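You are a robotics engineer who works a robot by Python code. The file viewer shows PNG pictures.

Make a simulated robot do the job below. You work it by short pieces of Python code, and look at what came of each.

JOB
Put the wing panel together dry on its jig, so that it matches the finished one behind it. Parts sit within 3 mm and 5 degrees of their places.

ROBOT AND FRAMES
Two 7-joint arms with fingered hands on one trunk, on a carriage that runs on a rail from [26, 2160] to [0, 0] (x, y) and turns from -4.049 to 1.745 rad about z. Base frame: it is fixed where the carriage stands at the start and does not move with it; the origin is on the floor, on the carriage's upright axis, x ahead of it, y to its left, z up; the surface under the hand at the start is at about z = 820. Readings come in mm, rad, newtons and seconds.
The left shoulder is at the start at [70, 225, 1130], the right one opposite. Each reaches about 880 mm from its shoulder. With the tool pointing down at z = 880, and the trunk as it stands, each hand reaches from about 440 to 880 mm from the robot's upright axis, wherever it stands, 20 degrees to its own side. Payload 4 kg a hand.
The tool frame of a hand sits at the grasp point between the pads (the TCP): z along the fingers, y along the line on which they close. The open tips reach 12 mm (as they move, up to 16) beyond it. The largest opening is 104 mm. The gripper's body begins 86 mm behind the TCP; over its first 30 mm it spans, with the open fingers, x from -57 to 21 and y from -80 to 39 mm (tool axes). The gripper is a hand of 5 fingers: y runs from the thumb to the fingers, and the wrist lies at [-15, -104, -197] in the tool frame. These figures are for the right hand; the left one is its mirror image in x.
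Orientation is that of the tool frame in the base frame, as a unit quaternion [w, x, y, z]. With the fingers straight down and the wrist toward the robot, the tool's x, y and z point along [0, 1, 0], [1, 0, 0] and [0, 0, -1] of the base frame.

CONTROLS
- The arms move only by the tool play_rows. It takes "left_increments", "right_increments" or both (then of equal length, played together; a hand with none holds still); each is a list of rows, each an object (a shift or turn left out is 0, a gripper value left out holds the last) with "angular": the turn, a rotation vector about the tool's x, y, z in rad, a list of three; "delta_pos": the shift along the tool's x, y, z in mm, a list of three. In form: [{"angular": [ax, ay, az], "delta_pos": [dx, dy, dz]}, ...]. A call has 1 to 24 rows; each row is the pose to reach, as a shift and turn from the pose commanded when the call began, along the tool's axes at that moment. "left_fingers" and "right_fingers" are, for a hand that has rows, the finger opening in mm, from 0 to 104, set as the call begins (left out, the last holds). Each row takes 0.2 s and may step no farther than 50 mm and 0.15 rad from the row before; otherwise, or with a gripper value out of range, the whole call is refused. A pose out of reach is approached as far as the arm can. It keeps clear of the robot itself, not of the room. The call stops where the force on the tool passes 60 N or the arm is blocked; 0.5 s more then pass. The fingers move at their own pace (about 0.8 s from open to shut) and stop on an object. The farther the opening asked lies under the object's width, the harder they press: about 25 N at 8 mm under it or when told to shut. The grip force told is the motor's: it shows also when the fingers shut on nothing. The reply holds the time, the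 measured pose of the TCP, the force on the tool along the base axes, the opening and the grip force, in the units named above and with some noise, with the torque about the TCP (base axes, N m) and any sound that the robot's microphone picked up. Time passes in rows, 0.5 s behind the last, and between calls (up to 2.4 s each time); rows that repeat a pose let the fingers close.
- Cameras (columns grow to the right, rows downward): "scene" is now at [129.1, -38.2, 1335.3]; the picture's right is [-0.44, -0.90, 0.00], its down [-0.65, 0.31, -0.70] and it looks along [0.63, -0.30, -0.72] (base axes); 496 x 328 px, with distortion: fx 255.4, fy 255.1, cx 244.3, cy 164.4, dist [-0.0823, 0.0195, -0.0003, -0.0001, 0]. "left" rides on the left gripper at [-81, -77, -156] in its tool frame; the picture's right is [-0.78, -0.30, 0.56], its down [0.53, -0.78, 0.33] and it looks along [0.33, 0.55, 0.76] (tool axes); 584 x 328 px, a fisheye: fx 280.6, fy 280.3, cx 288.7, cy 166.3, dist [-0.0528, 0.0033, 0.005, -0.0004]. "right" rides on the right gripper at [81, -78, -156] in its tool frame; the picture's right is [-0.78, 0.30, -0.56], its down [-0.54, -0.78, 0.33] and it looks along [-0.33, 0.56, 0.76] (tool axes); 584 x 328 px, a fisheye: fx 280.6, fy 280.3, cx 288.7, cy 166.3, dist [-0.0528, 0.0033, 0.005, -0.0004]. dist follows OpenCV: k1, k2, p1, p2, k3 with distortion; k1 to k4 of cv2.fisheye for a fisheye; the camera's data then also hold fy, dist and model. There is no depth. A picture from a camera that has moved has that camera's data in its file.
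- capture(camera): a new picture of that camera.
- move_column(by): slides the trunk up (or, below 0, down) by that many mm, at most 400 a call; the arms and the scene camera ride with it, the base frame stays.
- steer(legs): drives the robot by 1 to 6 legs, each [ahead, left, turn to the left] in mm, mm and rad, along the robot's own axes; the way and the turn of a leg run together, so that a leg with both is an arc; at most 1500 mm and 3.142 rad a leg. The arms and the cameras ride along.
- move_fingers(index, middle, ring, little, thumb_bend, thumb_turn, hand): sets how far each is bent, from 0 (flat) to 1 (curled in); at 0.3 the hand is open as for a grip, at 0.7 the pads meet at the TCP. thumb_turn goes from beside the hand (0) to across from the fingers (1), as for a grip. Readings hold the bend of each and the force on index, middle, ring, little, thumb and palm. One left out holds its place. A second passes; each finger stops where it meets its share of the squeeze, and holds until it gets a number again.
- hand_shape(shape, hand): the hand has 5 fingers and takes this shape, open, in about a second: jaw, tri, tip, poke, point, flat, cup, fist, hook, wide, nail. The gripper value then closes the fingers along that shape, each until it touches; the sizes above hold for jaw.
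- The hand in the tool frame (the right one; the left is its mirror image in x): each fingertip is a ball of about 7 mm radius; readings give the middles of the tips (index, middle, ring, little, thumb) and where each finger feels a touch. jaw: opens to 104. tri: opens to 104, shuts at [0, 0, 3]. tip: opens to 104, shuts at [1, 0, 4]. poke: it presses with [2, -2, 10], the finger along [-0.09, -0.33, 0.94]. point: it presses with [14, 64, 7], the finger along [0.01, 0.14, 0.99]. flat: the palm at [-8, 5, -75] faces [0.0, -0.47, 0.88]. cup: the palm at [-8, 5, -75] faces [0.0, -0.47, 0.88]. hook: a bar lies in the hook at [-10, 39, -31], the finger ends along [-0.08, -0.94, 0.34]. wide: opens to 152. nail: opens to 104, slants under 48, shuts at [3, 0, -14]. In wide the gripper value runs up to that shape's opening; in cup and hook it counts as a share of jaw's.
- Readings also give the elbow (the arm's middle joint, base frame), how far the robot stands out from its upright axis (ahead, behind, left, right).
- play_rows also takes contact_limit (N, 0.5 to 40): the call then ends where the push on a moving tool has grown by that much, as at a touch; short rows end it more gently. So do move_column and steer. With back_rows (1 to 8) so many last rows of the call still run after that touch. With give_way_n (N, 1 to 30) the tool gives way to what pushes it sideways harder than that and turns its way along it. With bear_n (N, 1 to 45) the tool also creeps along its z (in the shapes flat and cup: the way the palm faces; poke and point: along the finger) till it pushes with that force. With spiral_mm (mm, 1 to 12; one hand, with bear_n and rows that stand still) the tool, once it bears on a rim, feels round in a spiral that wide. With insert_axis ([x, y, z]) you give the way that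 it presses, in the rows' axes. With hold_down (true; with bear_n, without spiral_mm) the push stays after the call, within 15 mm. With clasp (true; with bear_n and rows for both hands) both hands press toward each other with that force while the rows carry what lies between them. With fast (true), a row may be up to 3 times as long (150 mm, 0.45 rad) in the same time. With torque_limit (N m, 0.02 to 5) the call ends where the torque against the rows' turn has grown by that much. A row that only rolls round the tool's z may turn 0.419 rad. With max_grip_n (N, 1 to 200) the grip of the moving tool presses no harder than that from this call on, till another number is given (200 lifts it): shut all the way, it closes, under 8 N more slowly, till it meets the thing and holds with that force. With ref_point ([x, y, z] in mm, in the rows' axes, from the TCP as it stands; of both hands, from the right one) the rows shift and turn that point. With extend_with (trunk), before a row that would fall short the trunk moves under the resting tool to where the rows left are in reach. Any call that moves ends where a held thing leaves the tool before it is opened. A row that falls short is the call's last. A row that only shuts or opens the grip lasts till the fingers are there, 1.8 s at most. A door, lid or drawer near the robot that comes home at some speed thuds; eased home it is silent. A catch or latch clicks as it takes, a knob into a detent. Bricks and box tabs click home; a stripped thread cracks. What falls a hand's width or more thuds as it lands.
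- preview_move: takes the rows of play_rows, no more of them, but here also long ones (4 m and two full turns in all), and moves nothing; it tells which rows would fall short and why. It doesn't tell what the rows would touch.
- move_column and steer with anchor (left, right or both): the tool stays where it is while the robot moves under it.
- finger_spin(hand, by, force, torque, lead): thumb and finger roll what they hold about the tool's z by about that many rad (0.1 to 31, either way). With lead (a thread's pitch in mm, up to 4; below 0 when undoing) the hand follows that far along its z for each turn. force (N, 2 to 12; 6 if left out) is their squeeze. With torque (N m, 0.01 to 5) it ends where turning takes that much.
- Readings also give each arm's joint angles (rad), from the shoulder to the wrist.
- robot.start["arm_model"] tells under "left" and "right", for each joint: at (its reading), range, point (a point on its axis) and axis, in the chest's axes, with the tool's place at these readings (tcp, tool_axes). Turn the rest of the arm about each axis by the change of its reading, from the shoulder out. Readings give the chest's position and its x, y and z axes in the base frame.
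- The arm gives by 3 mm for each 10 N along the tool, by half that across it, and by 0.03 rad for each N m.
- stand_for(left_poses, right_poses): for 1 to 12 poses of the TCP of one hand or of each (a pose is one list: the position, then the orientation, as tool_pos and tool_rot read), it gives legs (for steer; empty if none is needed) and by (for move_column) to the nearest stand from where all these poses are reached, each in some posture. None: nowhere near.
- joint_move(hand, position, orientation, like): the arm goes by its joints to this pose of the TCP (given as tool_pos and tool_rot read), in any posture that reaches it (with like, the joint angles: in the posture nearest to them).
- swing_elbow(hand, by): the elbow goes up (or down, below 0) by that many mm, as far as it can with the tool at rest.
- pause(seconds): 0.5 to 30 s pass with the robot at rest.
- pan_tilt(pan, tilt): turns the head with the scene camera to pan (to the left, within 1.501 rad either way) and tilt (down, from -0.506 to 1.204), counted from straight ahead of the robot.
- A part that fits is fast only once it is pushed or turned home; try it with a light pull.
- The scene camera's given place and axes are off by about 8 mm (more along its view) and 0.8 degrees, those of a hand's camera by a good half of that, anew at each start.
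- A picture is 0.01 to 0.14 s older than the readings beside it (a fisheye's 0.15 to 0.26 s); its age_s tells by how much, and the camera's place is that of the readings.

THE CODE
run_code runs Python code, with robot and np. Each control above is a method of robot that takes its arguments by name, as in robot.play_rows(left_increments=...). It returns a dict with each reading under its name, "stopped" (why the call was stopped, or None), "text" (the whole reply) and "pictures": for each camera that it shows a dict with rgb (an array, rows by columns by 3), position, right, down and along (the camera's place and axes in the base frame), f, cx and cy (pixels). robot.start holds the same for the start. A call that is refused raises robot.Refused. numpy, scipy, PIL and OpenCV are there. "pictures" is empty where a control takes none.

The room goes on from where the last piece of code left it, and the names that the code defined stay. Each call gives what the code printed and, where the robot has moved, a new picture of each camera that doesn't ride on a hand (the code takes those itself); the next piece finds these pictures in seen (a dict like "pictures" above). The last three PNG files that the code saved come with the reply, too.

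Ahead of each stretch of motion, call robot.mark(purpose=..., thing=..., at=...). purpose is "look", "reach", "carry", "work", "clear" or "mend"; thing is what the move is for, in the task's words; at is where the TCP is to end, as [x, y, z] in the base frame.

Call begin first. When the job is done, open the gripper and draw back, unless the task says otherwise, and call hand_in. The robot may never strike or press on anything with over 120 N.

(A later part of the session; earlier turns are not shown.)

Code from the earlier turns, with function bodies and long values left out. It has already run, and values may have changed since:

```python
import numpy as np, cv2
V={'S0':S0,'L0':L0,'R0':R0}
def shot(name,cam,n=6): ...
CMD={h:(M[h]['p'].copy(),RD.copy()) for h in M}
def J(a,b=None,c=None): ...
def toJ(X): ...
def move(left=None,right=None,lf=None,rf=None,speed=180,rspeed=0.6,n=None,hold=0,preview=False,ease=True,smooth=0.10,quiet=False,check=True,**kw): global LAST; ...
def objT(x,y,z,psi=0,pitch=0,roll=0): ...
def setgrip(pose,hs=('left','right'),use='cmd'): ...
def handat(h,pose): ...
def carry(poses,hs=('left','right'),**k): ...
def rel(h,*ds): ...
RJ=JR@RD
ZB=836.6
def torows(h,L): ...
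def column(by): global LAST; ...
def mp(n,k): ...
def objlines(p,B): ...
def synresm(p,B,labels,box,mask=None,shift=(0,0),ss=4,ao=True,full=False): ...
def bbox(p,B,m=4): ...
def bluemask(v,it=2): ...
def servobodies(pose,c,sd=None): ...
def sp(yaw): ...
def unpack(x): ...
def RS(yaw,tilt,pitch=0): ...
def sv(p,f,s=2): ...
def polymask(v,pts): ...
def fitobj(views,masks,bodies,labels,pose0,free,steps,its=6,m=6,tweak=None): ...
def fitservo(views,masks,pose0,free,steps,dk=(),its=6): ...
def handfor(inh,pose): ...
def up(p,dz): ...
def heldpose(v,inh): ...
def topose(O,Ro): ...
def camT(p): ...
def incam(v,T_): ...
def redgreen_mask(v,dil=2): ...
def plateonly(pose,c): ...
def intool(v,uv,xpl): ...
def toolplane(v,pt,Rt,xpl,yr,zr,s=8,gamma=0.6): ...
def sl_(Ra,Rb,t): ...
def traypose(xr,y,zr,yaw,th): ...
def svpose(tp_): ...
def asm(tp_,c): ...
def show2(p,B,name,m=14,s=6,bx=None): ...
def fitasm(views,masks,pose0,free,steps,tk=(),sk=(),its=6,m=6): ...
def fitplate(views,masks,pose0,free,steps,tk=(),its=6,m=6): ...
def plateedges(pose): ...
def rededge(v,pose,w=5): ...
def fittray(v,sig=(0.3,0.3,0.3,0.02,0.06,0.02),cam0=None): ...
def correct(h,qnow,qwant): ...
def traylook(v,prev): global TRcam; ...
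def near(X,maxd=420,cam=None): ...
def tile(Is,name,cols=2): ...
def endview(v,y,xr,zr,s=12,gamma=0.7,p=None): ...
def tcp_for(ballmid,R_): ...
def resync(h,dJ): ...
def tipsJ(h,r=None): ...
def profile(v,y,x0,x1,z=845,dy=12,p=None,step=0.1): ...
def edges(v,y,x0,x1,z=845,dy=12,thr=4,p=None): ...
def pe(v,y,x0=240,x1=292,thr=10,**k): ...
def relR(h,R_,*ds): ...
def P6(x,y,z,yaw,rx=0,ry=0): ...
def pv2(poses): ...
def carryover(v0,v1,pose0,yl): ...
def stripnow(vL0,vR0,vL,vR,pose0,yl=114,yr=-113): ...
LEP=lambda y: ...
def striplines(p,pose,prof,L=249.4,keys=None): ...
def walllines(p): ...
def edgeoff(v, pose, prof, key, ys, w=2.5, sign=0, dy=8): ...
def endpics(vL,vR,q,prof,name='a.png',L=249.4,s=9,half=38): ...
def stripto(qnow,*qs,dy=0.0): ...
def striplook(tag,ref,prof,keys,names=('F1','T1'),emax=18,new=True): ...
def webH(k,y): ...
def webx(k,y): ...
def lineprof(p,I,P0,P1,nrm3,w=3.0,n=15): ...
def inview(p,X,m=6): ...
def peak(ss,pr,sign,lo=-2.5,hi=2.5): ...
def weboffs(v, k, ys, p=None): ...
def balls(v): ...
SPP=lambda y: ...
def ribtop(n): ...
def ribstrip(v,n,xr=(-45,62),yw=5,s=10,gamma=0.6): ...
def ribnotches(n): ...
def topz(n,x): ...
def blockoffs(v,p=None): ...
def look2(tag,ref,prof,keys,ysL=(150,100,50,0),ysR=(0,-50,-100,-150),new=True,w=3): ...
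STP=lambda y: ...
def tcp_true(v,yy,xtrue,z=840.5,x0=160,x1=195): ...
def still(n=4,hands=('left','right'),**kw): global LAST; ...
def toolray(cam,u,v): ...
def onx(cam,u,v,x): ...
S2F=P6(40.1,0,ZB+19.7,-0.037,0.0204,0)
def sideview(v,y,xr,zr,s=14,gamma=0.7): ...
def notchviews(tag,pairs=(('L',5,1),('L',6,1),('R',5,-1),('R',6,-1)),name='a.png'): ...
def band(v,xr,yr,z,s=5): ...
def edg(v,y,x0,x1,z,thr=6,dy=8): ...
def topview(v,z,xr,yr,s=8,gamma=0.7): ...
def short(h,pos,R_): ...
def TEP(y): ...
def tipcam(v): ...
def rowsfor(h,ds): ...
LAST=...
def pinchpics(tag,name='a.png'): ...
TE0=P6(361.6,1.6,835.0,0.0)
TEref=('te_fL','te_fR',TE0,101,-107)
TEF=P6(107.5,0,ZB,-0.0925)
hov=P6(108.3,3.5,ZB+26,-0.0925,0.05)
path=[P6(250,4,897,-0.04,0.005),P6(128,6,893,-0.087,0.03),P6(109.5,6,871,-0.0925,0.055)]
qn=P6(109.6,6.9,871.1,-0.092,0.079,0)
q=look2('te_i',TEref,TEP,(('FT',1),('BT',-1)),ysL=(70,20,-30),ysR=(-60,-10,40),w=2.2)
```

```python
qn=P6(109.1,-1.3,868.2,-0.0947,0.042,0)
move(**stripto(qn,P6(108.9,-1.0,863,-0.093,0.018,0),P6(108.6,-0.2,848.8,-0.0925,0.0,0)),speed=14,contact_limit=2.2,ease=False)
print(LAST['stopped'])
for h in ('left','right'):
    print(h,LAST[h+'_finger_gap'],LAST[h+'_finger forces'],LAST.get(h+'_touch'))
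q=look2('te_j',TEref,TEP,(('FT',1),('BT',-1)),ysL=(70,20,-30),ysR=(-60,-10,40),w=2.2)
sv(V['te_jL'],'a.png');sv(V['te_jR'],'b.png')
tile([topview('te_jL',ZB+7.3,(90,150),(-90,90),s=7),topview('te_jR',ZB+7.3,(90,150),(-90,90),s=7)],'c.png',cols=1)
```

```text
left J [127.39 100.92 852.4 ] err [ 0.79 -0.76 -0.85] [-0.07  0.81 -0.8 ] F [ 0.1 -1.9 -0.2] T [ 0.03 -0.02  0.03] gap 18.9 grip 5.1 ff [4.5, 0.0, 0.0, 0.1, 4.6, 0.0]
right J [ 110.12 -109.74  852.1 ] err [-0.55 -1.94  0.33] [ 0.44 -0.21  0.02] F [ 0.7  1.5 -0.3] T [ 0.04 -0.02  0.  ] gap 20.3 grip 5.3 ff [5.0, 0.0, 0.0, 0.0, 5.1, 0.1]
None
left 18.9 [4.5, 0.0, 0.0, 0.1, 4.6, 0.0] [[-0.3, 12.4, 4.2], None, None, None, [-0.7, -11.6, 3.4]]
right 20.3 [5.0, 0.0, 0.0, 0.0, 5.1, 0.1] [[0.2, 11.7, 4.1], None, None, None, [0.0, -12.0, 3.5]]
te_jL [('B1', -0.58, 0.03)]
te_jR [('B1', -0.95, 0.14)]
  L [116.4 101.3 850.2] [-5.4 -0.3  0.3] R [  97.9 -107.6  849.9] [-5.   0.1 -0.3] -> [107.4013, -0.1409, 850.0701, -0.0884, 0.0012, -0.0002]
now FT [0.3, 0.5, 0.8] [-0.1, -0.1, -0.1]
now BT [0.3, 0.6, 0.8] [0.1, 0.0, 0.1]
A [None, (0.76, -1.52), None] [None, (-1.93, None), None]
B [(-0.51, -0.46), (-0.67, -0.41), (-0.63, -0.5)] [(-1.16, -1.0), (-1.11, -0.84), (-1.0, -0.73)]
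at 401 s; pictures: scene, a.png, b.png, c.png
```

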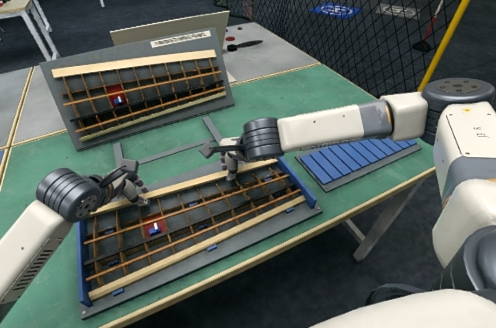

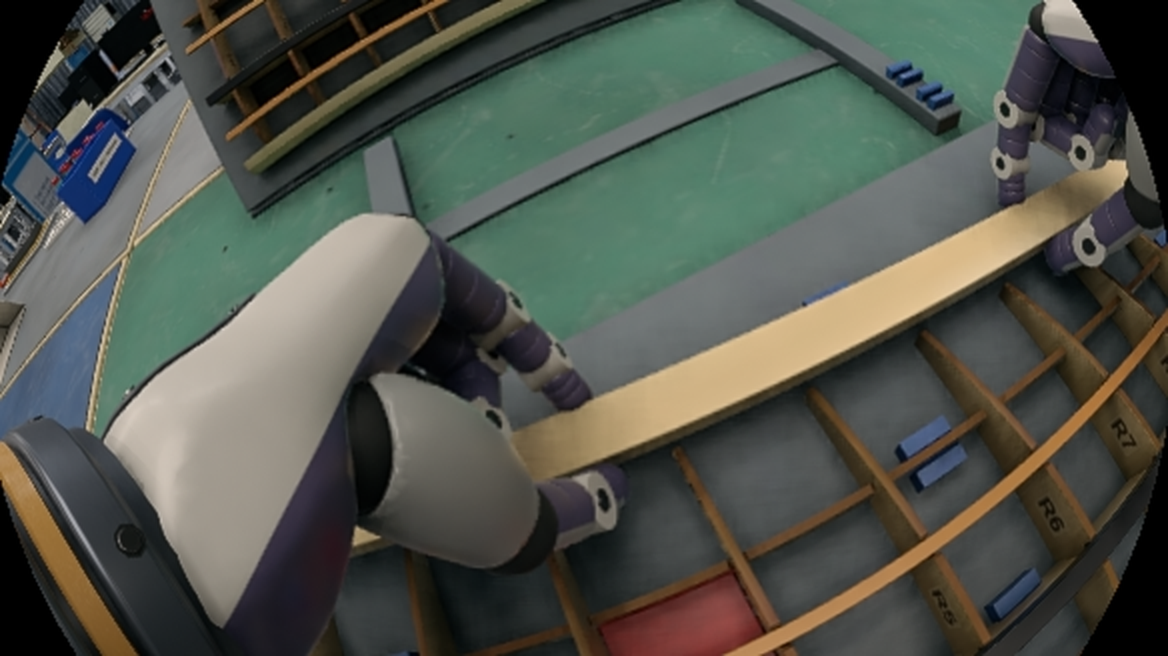

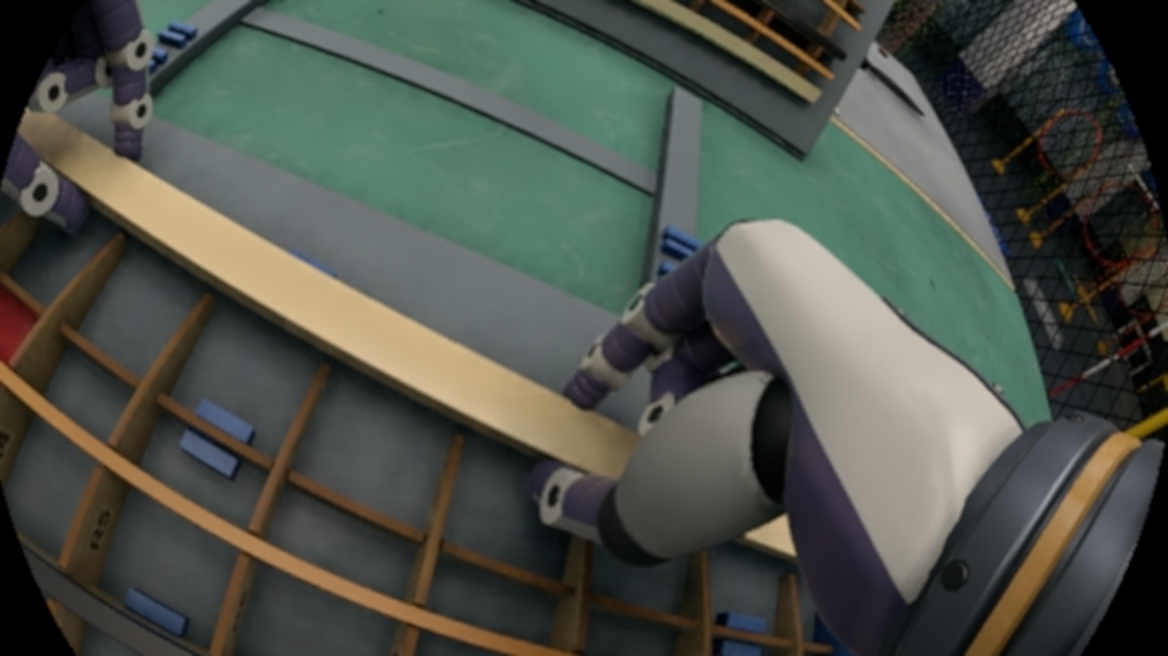

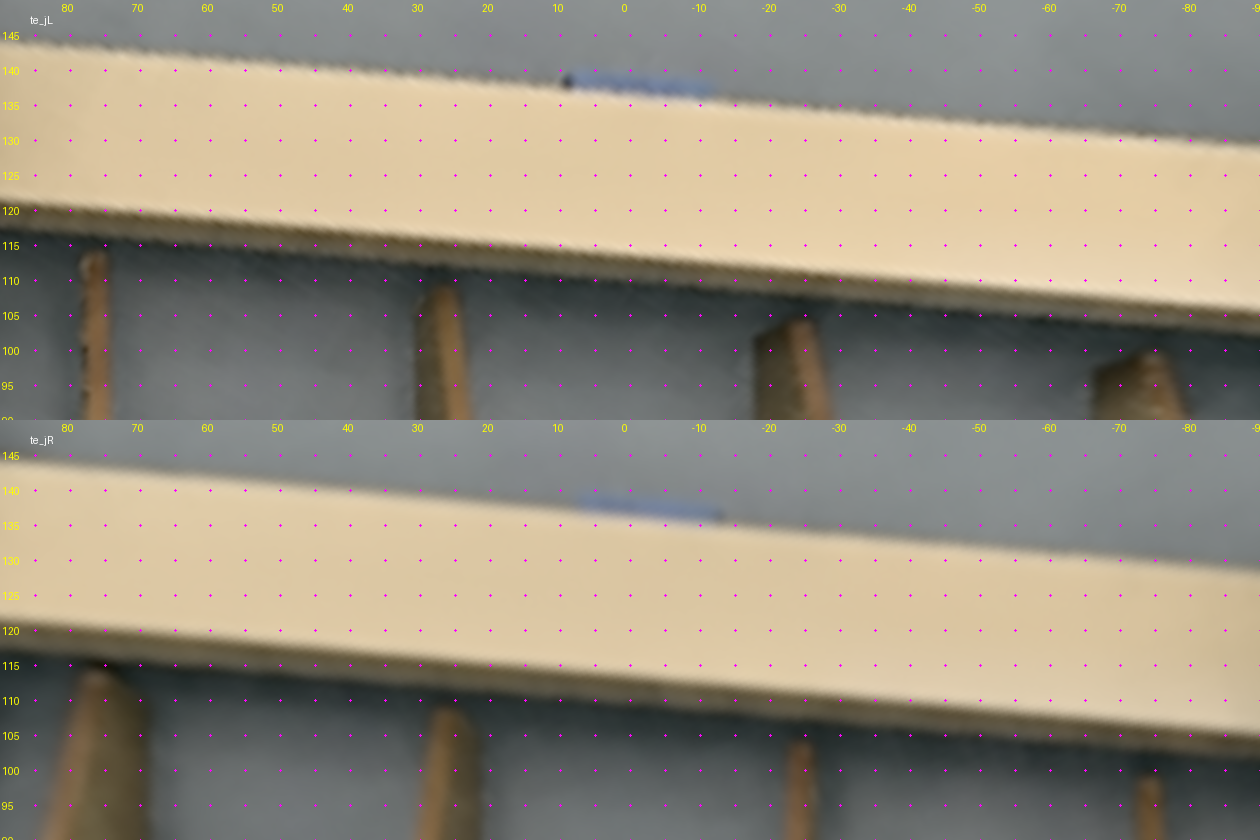

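```python
tile([topview('te_jL',ZB+7.3,(100,160),(110,255),s=8),topview('te_jR',ZB+7.3,(70,130),(-255,-110),s=8)],'a.png',cols=1)
cands=[]
for k in V:
    if V[k].get('cam')=='scene':continue
    c=toJ(V[k]['position'])
    if 0<c[0]<200 and c[2]<1100 and k[:2] in ('le','s2','rs','s1','sp','sv','ra','tr'): cands.append((k,c.round(0).tolist()))
print(cands)
```

```text
[('sv_R3', [134.0, -366.0, 1040.0]), ('sv_R4', [133.0, -367.0, 1027.0]), ('sv_R5', [134.0, -368.0, 1019.0]), ('le_L0', [156.0, 33.0, 1016.0]), ('le_R0', [160.0, -33.0, 1015.0]), ('le_L1', [158.0, 35.0, 993.0]), ('le_R1', [158.0, -33.0, 990.0]), ('le_L2', [158.0, 36.0, 993.0]), ('le_R2', [157.0, -32.0, 991.0]), ('le_L3', [158.0, 34.0, 1006.0]), ('le_R3', [158.0, -33.0, 1005.0]), ('le_L4', [158.0, 34.0, 1006.0]), ('le_R4', [158.0, -33.0, 1005.0]), ('le_L5', [185.0, 34.0, 1026.0]), ('le_R5', [181.0, -31.0, 1020.0]), ('le_L6', [169.0, 33.0, 998.0]), ('le_R6', [168.0, -33.0, 998.0]), ('le_L7', [171.0, 33.0, 997.0]), ('le_R7', [168.0, -33.0, 998.0]), ('s2_L0', [96.0, 82.0, 1011.0]), ('s2_R0', [95.0, -57.0, 1015.0]), ('s2_L1', [90.0, 83.0, 993.0]), ('s2_R1', [94.0, -56.0, 992.0]), ('s2_L2', [89.0, 83.0, 988.0]), ('s2_R2', [91.0, -56.0, 987.0]), ('s2_L3', [90.0, 84.0, 985.0]), ('s2_R3', [92.0, -56.0, 982.0]), ('rs_aL', [90.0, 84.0, 985.0]), ('rs_aR', [92.0, -56.0, 982.0]), ('rs_bL', [91.0, 83.0, 986.0]), ('rs_bR', [92.0, -56.0, 984.0]), ('rs_cL', [94.0, 82.0, 1006.0]), ('rs_cR', [94.0, -59.0, 1005.0])]
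at 401 s; pictures: a.png
```

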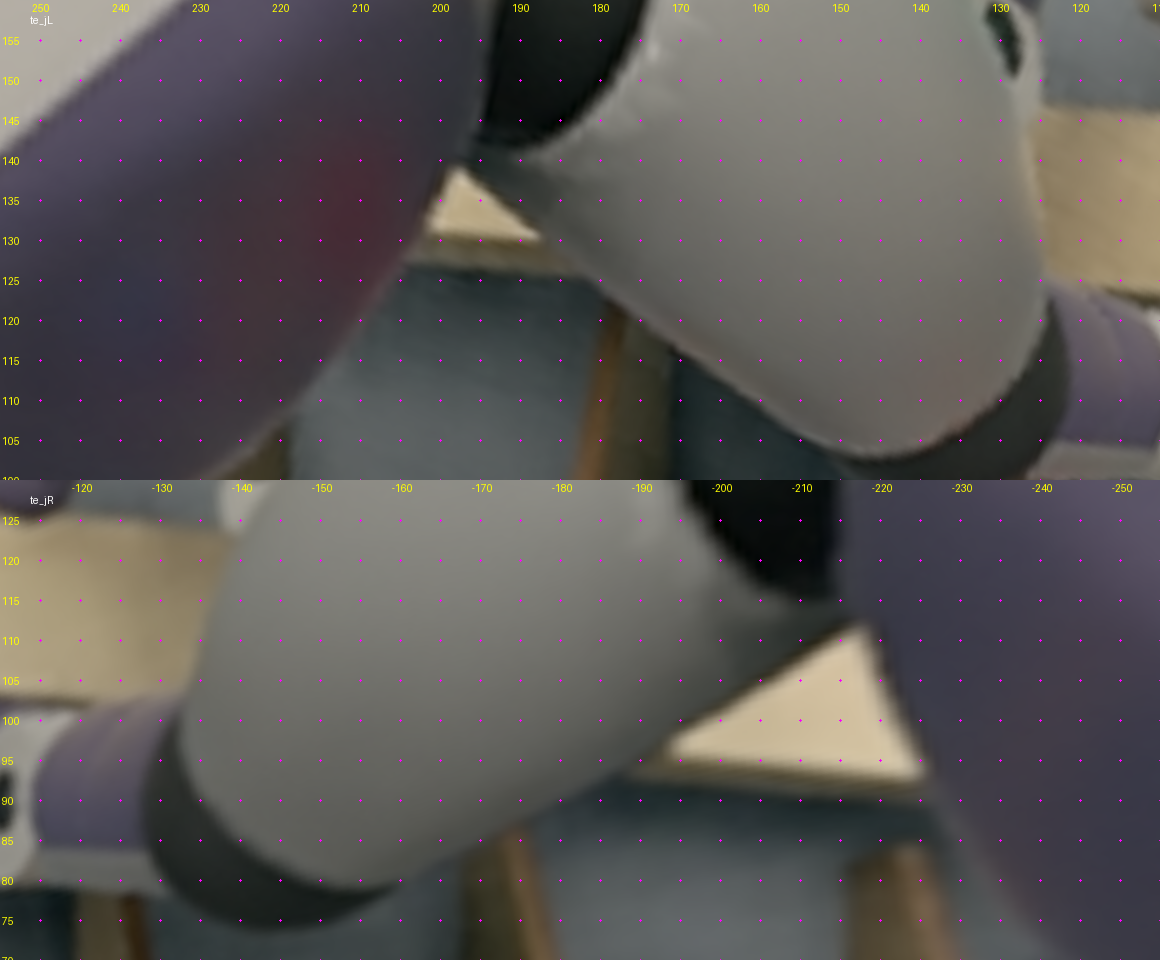

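```python
move(left=rel('left',(1.2,-0.3,-3),(1.2,-0.3,-9)),right=rel('right',(0,0.7,-3),(0,0.7,-9)),speed=6,contact_limit=2.2,ease=False)
print(LAST['stopped'])
for h in ('left','right'):
    print(h,LAST[h+'_finger_gap'],LAST[h+'_finger forces'],LAST.get(h+'_touch'),tipsJ(h))
q=look2('te_k',TEref,TEP,(('FT',1),('BT',-1)),ysL=(70,20,-30),ysR=(-60,-10,40),w=2.2)
tile([topview('te_kL',ZB+7.3,(90,150),(-90,90),s=7),topview('te_kR',ZB+7.3,(90,150),(-90,90),s=7)],'c.png',cols=1)
pinchpics('te_k')
```

```text
STOPPED: stopped in row 6 (right hand): the force on the tool changed by as much as was asked; the commanded pose now lies on the row's line, as far along as the tool got
left J [129.29 101.35 848.6 ] err [ 1.49 -0.03  0.  ] [-0.07  0.81 -0.8 ] F [-0.8 -0.2 -1. ] T [0.01 0.03 0.01] gap 18.9 grip 5.2 ff [4.4, 0.0, 0.1, 0.1, 4.6, 0.1]
right J [ 110.39 -108.03  847.5 ] err [-0.27 -0.93 -0.01] [ 0.44 -0.2  -0.05] F [ 0.5  0.  -0.2] T [ 0.   -0.02  0.  ] gap 20.3 grip 4.9 ff [5.1, 0.0, 0.0, 0.0, 5.3, 0.0]
stopped in row 6 (right hand): the force on the tool changed by as much as was asked; the commanded pose now lies on the row's line, as far along as the tool got
left 18.9 [4.4, 0.0, 0.1, 0.1, 4.6, 0.1] [[-0.7, 11.2, 3.6], None, None, None, [-0.1, -12.4, 2.4]] [[146.3, 97.5, 845.4], [111.0, 100.5, 845.9]]
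right 20.3 [5.1, 0.0, 0.0, 0.0, 5.3, 0.0] [[-0.3, 12.0, 4.4], None, None, None, [-0.2, -11.9, 2.4]] [[126.8, -108.8, 844.7], [92.3, -106.1, 844.4]]
te_kL [('B1', -0.72, 0.03)]
te_kR [('B1', -0.34, 0.14)]
  L [117.6  99.3 844.6] [-5.4 -0.3  0.2] R [  98.5 -107.7  844.8] [-5.   0.1 -0.3] -> [108.3298, -1.2024, 844.6929, -0.0919, -0.0007, -0.001]
now FT [0.1, 0.0, -0.2] [0.2, 0.5, 0.7]
now BT [0.1, -0.1, -0.1] [0.5, 0.6, 1.0]
A [None, None, None] [None, None, None]
B [(-0.75, -0.67), (-0.82, -0.6), (-0.81, -0.73)] [(-0.56, -0.4), (-0.5, -0.22), (-0.35, -0.13)]
at 403 s; pictures: scene, c.png, a.png
```

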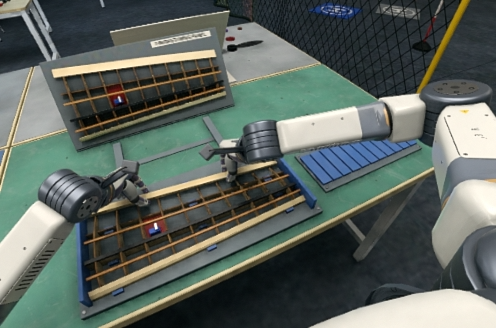

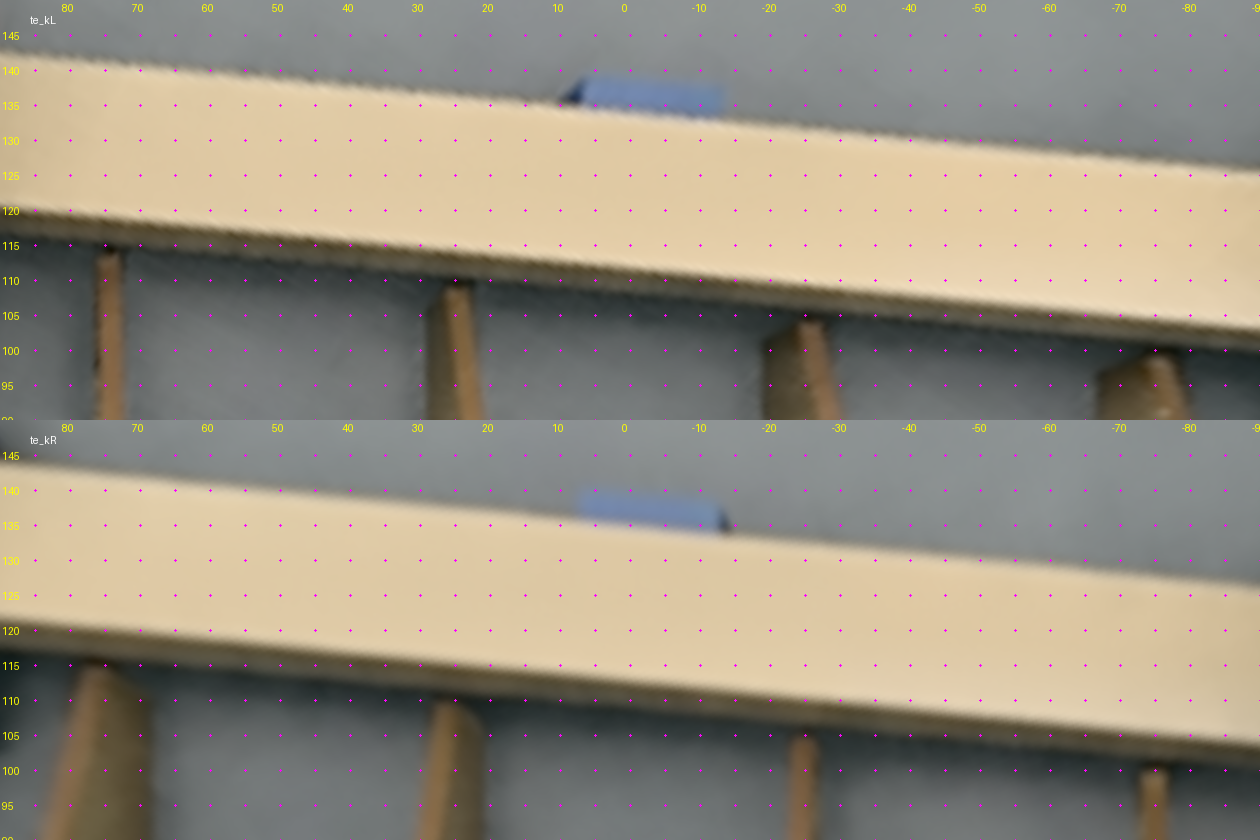

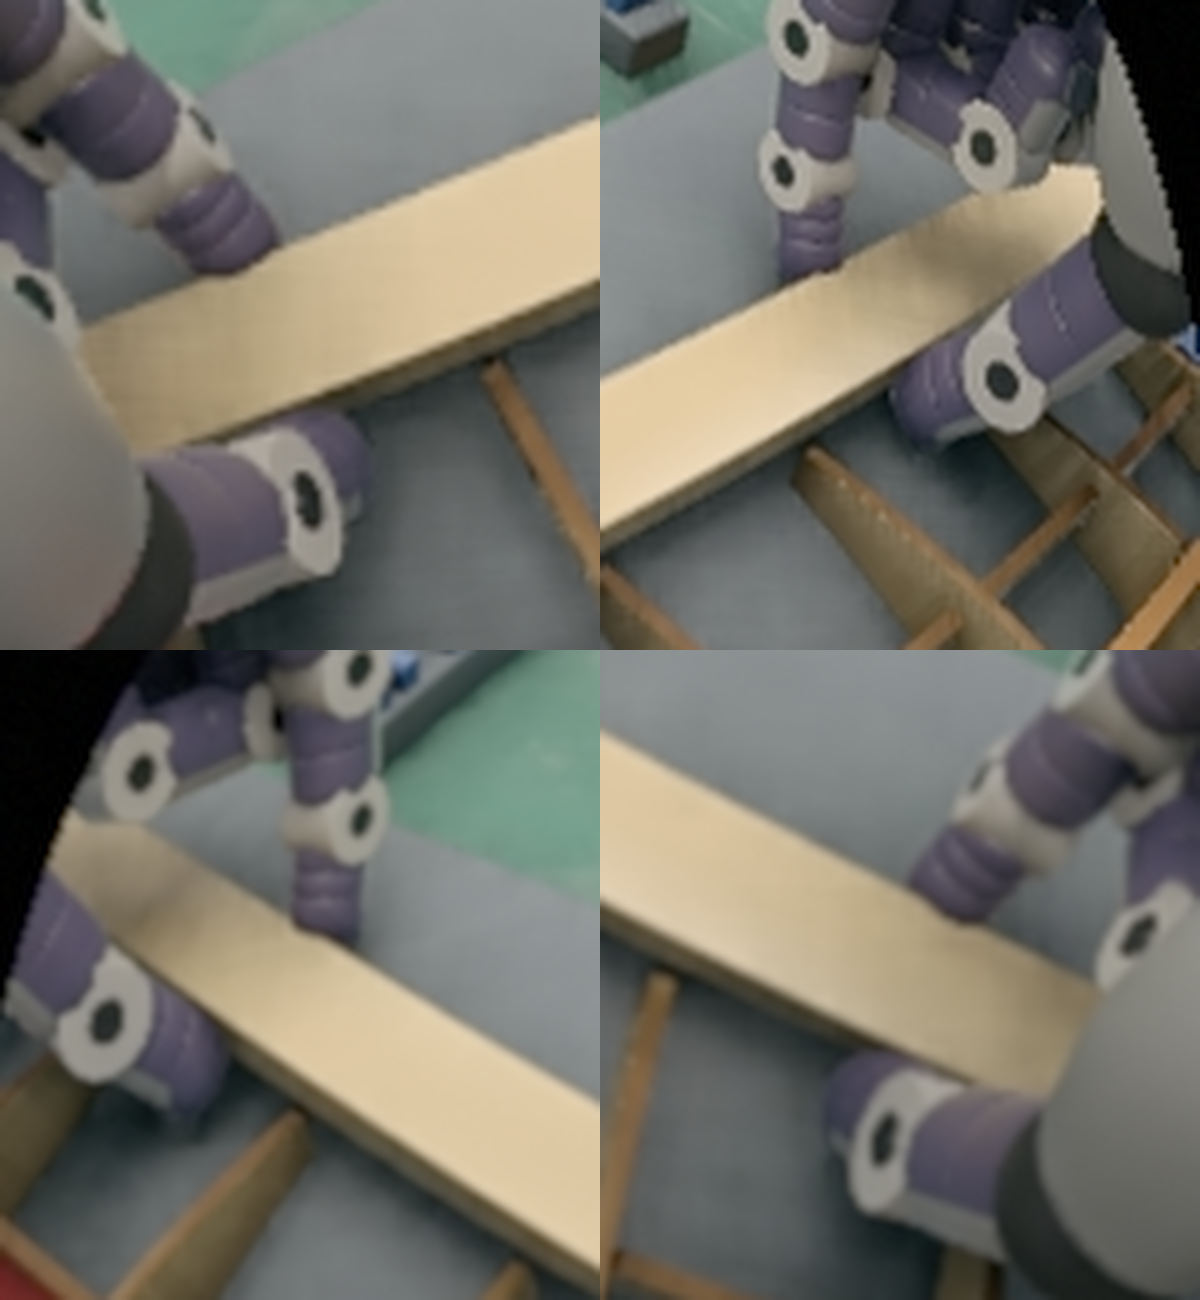

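```python
robot.mark(purpose="clear",thing="trailing edge",at=[float(v) for v in CMD['left'][0]+[0,0,50]])
still(2,left_fingers=31,right_fingers=31)
for h in ('left','right'):
    print(h,LAST[h+'_finger_gap'],LAST[h+'_finger forces'],LAST.get(h+'_touch'))
print([l for l in LAST['text'].split('\n') if 'sound' in l or 'heard' in l])
shot('te_lL','left',8);shot('te_lR','right',8)
for v,ys in (('te_lL',(70,20,-30,-80)),('te_lR',(-70,-20,30,70))):
    print(v,[(k,a,float(s)) for k,a,s,y,g in blockoffs(v)])
    for k,sg in (('FB',1),('FT',1),('BT',-1)): print('  ',k,edgeoff(v,TEF,TEP,k,ys,sign=sg,w=2 if k=='FB' else 4))
tile([topview('te_lL',ZB+6,(90,150),(-90,90),s=7),topview('te_lR',ZB+6,(90,150),(-90,90),s=7)],'c.png',cols=1)
pinchpics('te_l')
```

```text
left J [129.39 101.35 848.7 ] err [ 1.59 -0.03  0.1 ] [-0.07  0.81 -0.8 ] F [0.3 0.4 0.8] T [ 0.    0.01 -0.02] gap 32.4 grip 0.1 ff [0.0, 0.1, 0.1, 0.1, 0.0, 0.0]
right J [ 110.59 -108.03  847.6 ] err [-0.07 -0.93  0.09] [ 0.44 -0.2  -0.05] F [1.2 0.  0.6] T [-0.03  0.02 -0.04] gap 29.8 grip 0.1 ff [0.0, 0.0, 0.0, 0.1, 0.7, 0.0]
None []
left 32.4 [0.0, 0.1, 0.1, 0.1, 0.0, 0.0] None
right 29.8 [0.0, 0.0, 0.0, 0.1, 0.7, 0.0] [None, None, None, None, [-6.1, -25.5, 11.2]]
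[]
te_lL [('B1', -0.76, 0.03), ('T1', 1.15, 0.47)]
   FB [1.7, 1.7, 1.6, 1.6]
   FT [-0.9, -0.9, -0.9, -0.8]
   BT [3.3, 3.3, 3.2, 3.2]
te_lR [('B1', -0.31, 0.14), ('T1', 2.17, 0.59)]
   FB [1.7, 1.8, 1.8, 1.8]
   FT [-0.4, -0.4, -0.3, -0.3]
   BT [3.6, 3.7, 3.7, 3.7]
at 404 s; pictures: scene, c.png, a.png
```

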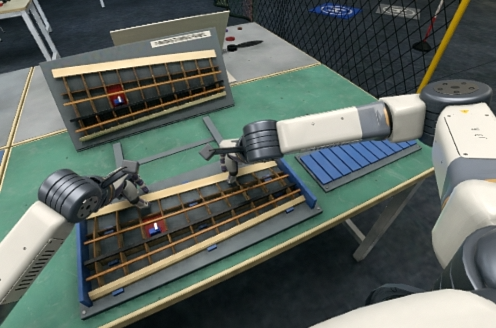

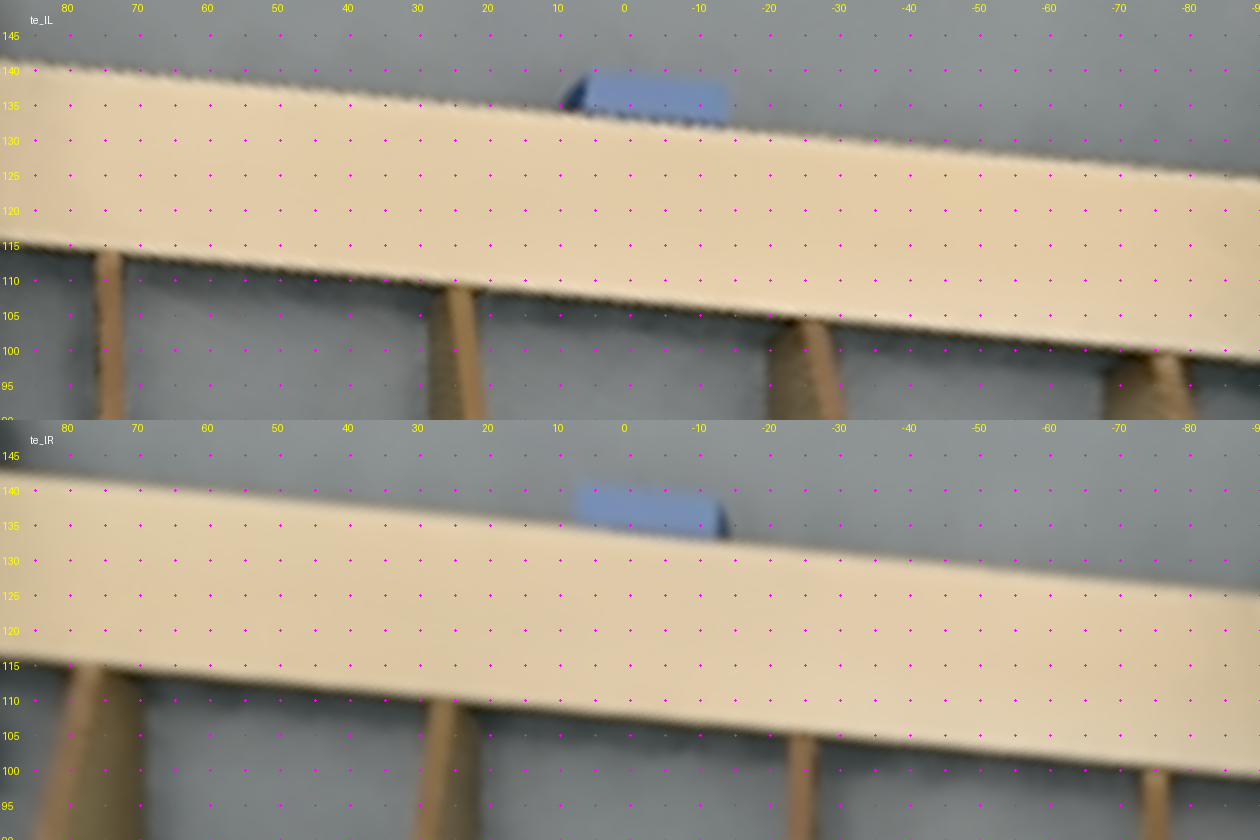

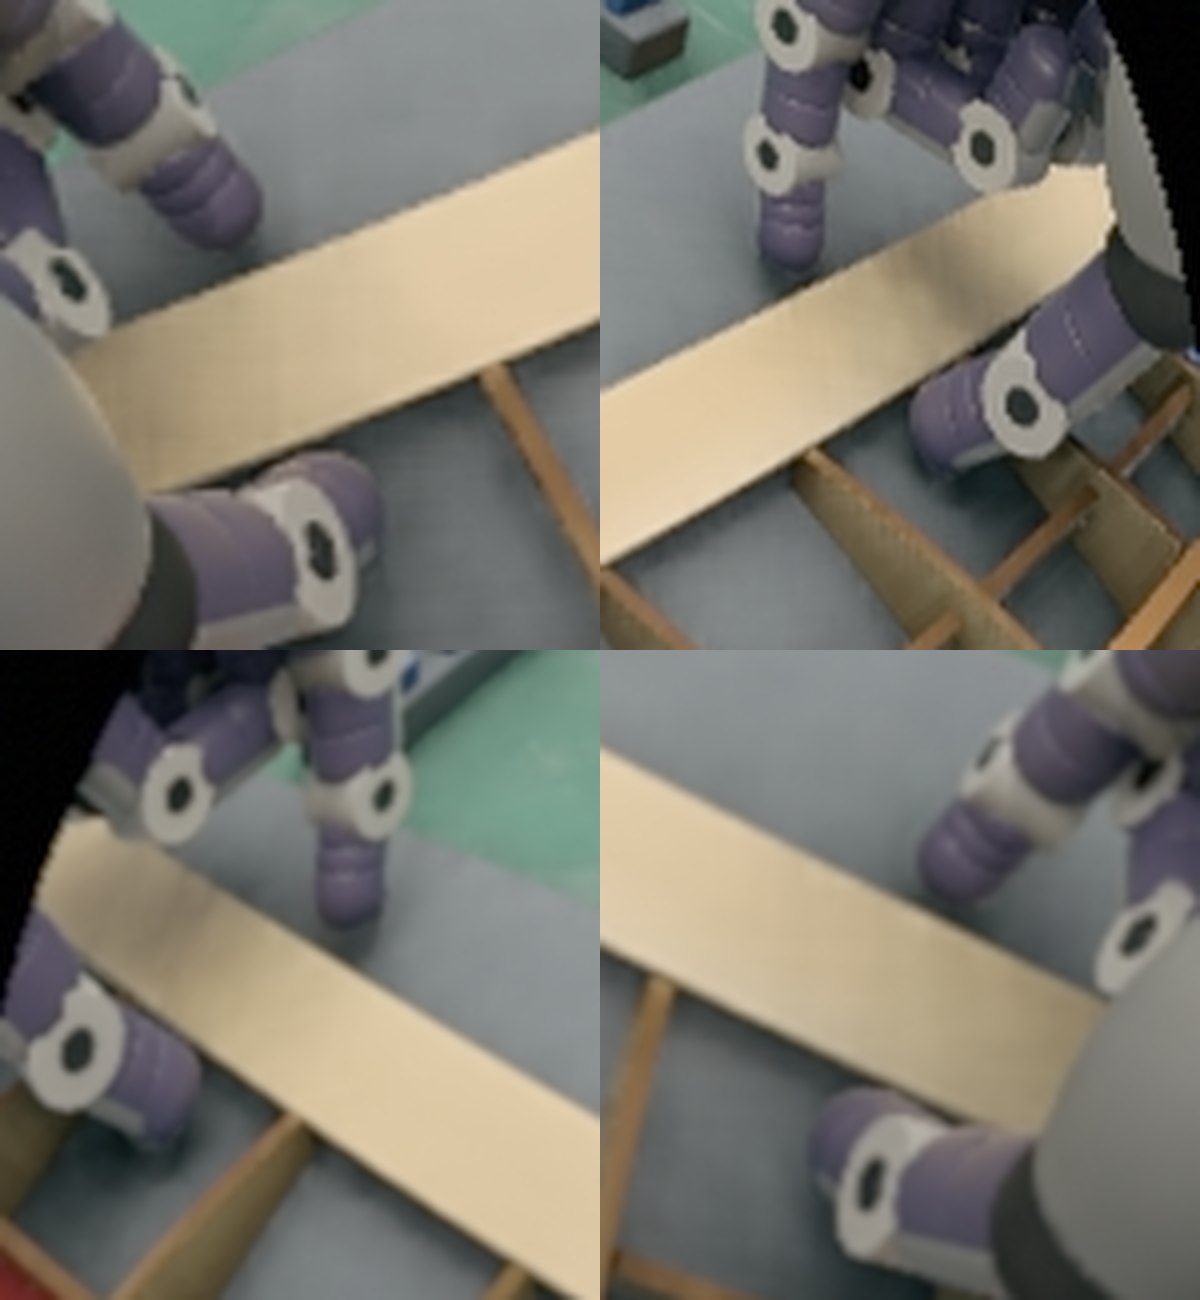

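```python
ti={}
for h,v,off in (('left','te_lL',-0.76),('right','te_lR',-0.31)):
    a,b=tipcam(v);a=a-[off,0,0];xe=132.4+0.0945*a[1];ti[h]=xe+0.3-a[0];print(h,a,b,'edge',round(xe,1),'shift',round(ti[h],1))
robot.mark(purpose="mend",thing="trailing edge",at=[float(v) for v in CMD['left'][0]+[ti['left'],0,0]])
dl,dr=ti['left'],ti['right']
move(left=rel('left',(-1,0,7),(dl*0.6,0,10),(dl,0,9)),right=rel('right',(-1,0,7),(dr*0.6,0,10),(dr,0,9)),speed=35)
move(left=rel('left',(-1.5,0,-9)),right=rel('right',(-1.5,0,-9)),speed=7,contact_limit=3.5,ease=False)
print(LAST['stopped'])
for h in ('left','right'):
    print(h,LAST[h+'_finger_gap'],LAST[h+'_finger forces'],LAST.get(h+'_touch'),tipsJ(h))
print([l for l in LAST['text'].split('\n') if 'sound' in l or 'heard' in l])
def techeck(tag):
    shot(tag+'L','left',8);shot(tag+'R','right',8)
    for v,ys in ((tag+'L',(70,20,-30,-80)),(tag+'R',(-70,-20,30,70))):
        print(v,[(k,a,float(s)) for k,a,s,y,g in blockoffs(v)],tipcam(v))
        for k,sg in (('FT',1),('BT',-1)): print('  ',k,edgeoff(v,TEF,TEP,k,ys,sign=sg,w=4.5))
    tile([topview(tag+'L',ZB+6,(90,150),(-90,90),s=7),topview(tag+'R',ZB+6,(90,150),(-90,90),s=7)],'c.png',cols=1)
    pinchpics(tag)
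techeck('te_m')
```

```text
left [152.26  95.8  845.5 ] [104.5 101.7 845.6] edge 141.5 shift -10.5
right [ 132.51 -109.5   842.5 ] [  86.  -106.4  842.8] edge 122.1 shift -10.2
left J [118.69 101.3  858.6 ] err [ 1.39 -0.08  1.  ] [ 0.02  0.77 -0.54] F [ 0.6 -0.4  0.8] T [-0.02  0.    0.02] gap 31.8 grip 0.0 ff [0.1, 0.1, 0.0, 0.0, 0.0, 0.0]
right J [ 100.61 -108.97  856.2 ] err [ 0.1  -1.87 -0.31] [ 0.35 -0.28 -0.06] F [-0.1  0.4  0.2] T [ 0.    0.01 -0.01] gap 31.7 grip 0.0 ff [0.0, 0.0, 0.0, 0.0, 0.0, 0.0]
left J [115.69 100.86 850.6 ] err [-0.1  -0.52  2.  ] [ 0.02  0.74 -0.7 ] F [-0.2 -0.9  0. ] T [0.01 0.   0.  ] gap 31.8 grip 0.1 ff [0.0, 0.1, 0.0, 0.1, 0.0, 0.0]
right J [  98.9  -108.89  846.8 ] err [-0.1  -1.79 -0.71] [ 0.44 -0.21  0.02] F [-0.4 -0.3 -0.1] T [ 0.    0.01 -0.03] gap 31.7 grip 0.0 ff [0.0, 0.0, 0.1, 0.1, 0.2, 0.0]
None
left 31.8 [0.0, 0.1, 0.0, 0.1, 0.0, 0.0] None [[137.8, 96.5, 847.7], [91.5, 102.7, 847.8]]
right 31.7 [0.0, 0.0, 0.1, 0.1, 0.2, 0.0] [None, None, None, None, [-6.4, -25.4, 10.3]] [[122.0, -110.4, 843.8], [76.5, -106.0, 843.3]]
[]
te_mL [('B1', -1.16, 0.1), ('T1', -2.28, 0.55)] (array([138.2,  97.1, 846.3]), array([ 91.9, 103.3, 846.5]))
   FT [-1.1, -1.0, -0.9, -0.6]
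   BT [-1.7, -1.5, -1.1, -1.1]
te_mR [('B1', -0.88, 0.21), ('B2', -0.67, 0.14), ('T1', -1.26, 0.66)] (array([ 121.4, -109.7,  844.2]), array([  75.9, -105.3,  843.7]))
   FT [-0.2, -0.2, -0.2, -0.1]
   BT [-0.3, -0.2, -0.2, -0.4]
at 408 s; pictures: scene, c.png, a.png
```

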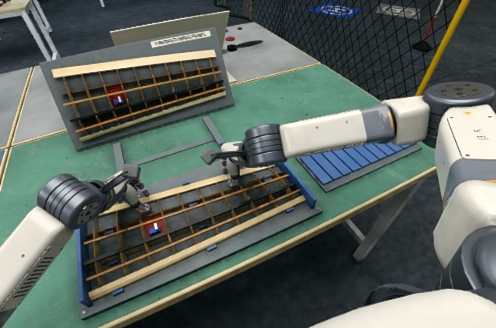

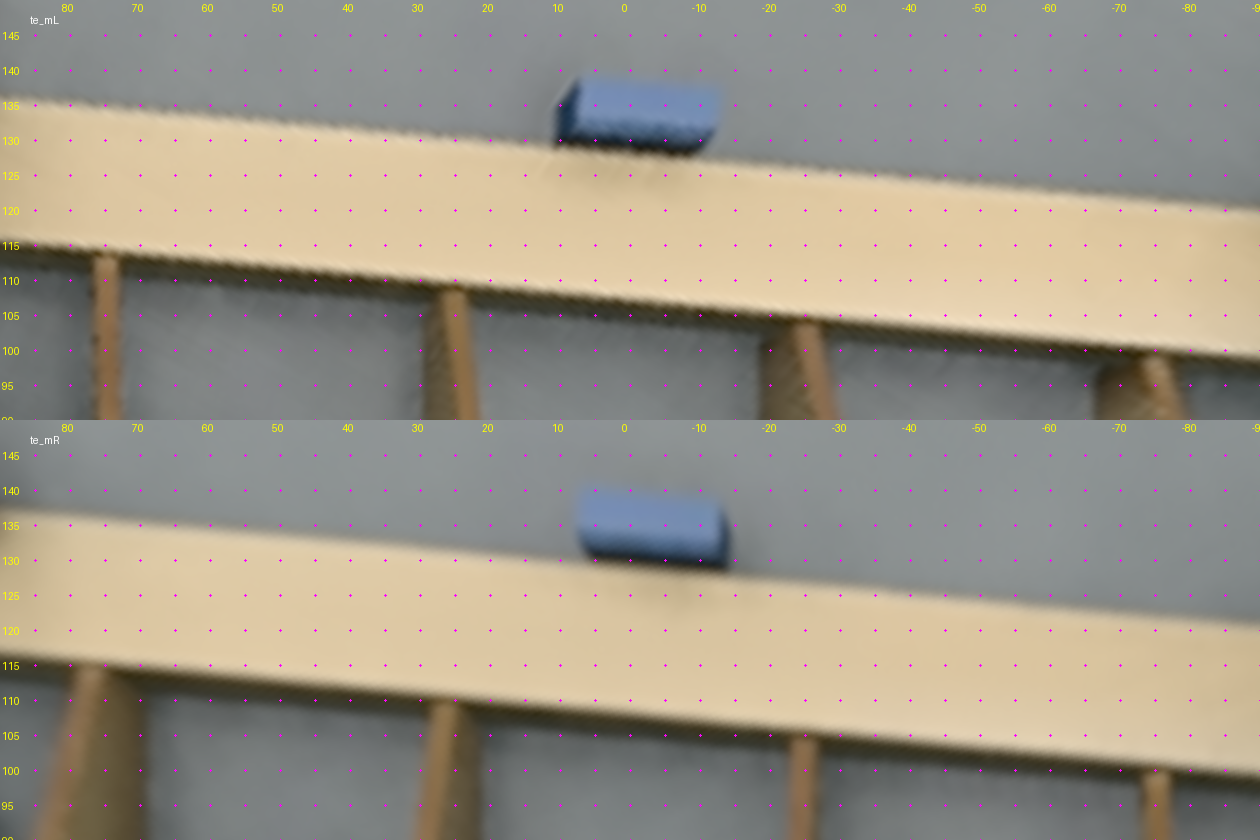

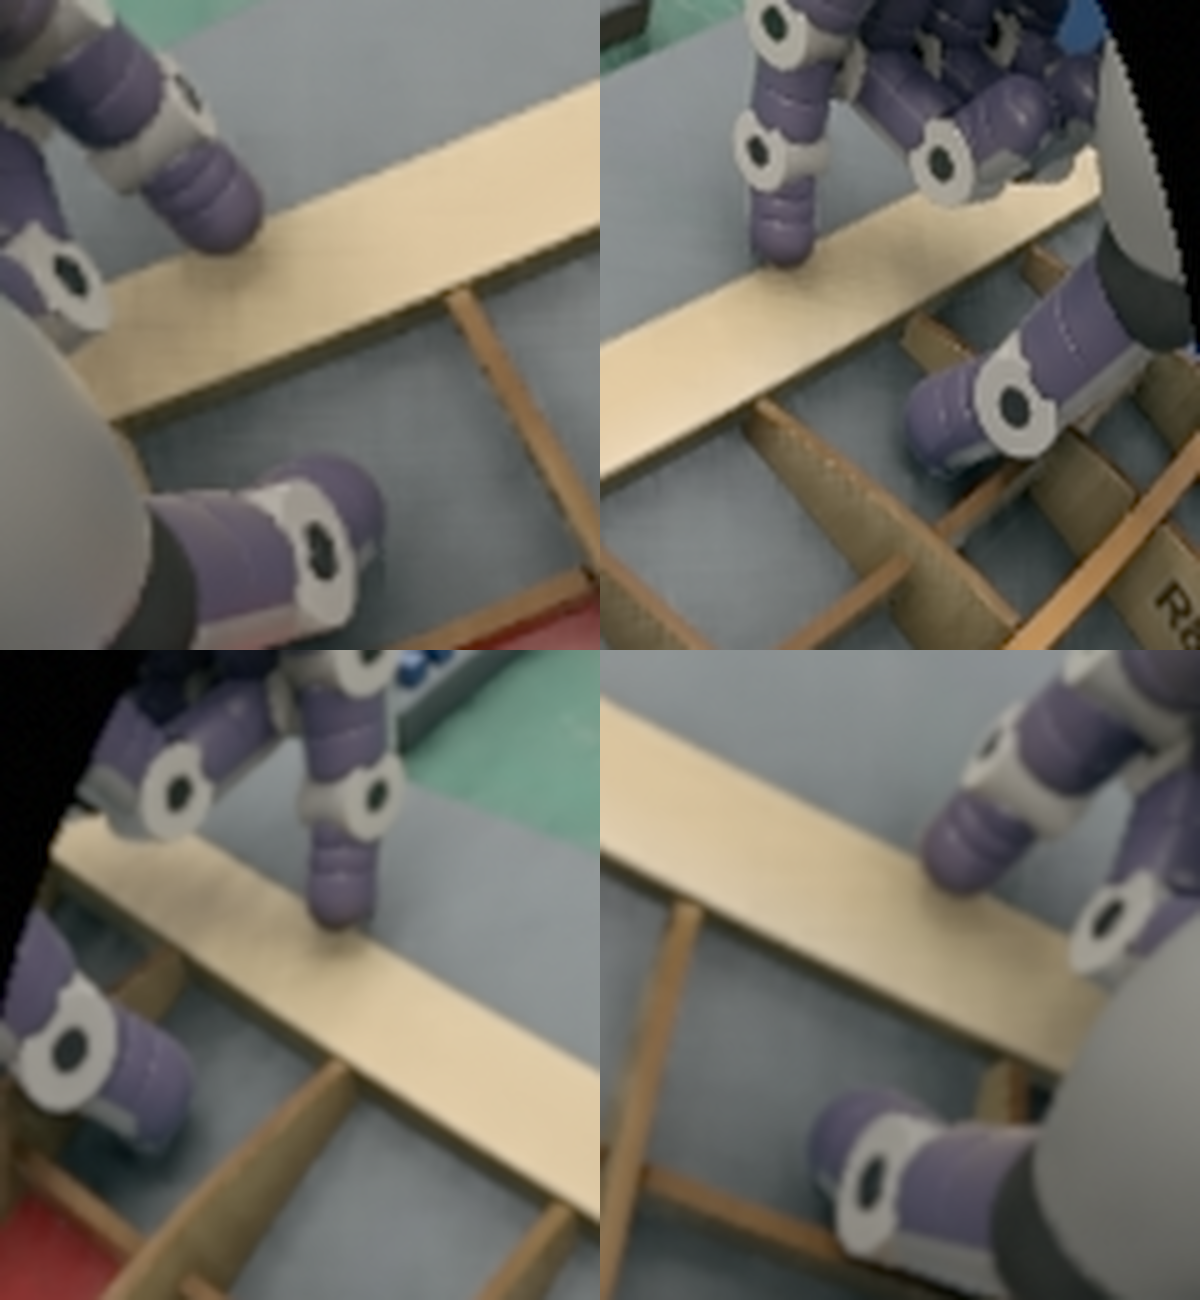

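```python
fL,fR=J(-20,300,965),J(-20,-300,965)
print(robot.preview_move(left_increments=torows('left',[(fL,RJ)]),right_increments=torows('right',[(fR,RJ)]))['text'].split('\n')[0])
robot.mark(purpose="clear",thing="wing panel",at=[float(v) for v in fL])
move(left=rel('left',(0,0,22)),right=rel('right',(0,0,25)),speed=70,ease=True) if False else None
pl,pr=CMD['left'],CMD['right']
move(left=[(pl[0]+[0,0,40],pl[1]),(J(80,160,945),RS(-2,-10,-1)),(fL,RJ)],right=[(pr[0]+[0,0,44],pr[1]),(J(70,-160,945),RS(-2,5,-1)),(fR,RJ)],speed=150,lf=40,rf=40)
shot('fin_L','left',10);shot('fin_R','right',10);shot('fin_S','scene',10)
sv(V['fin_L'],'a.png');sv(V['fin_R'],'b.png');sv(V['fin_S'],'c.png',s=3)
print([l for l in LAST['text'].split('\n') if 'sound' in l or 'heard' in l])
```

```text
every row is in reach
left J [-18.12 302.22 966.9 ] err [1.88 2.22 1.9 ] [ 0.17  0.49 -0.66] F [ 0.5 -0.2 -0.6] T [ 0.01 -0.02  0.03] gap 39.5 grip 0.0 ff [0.0, 0.0, 0.0, 0.1, 0.0, 0.1]
right J [ -21.55 -300.38  964.9 ] err [-1.55 -0.38 -0.1 ] [ 0.16 -0.16 -0.18] F [-0.4  0.   0.6] T [ 0.01  0.03 -0.01] gap 38.3 grip 0.0 ff [0.0, 0.0, 0.0, 0.0, 0.0, 0.1]
[]
at 410 s; pictures: scene, a.png, b.png, c.png
```

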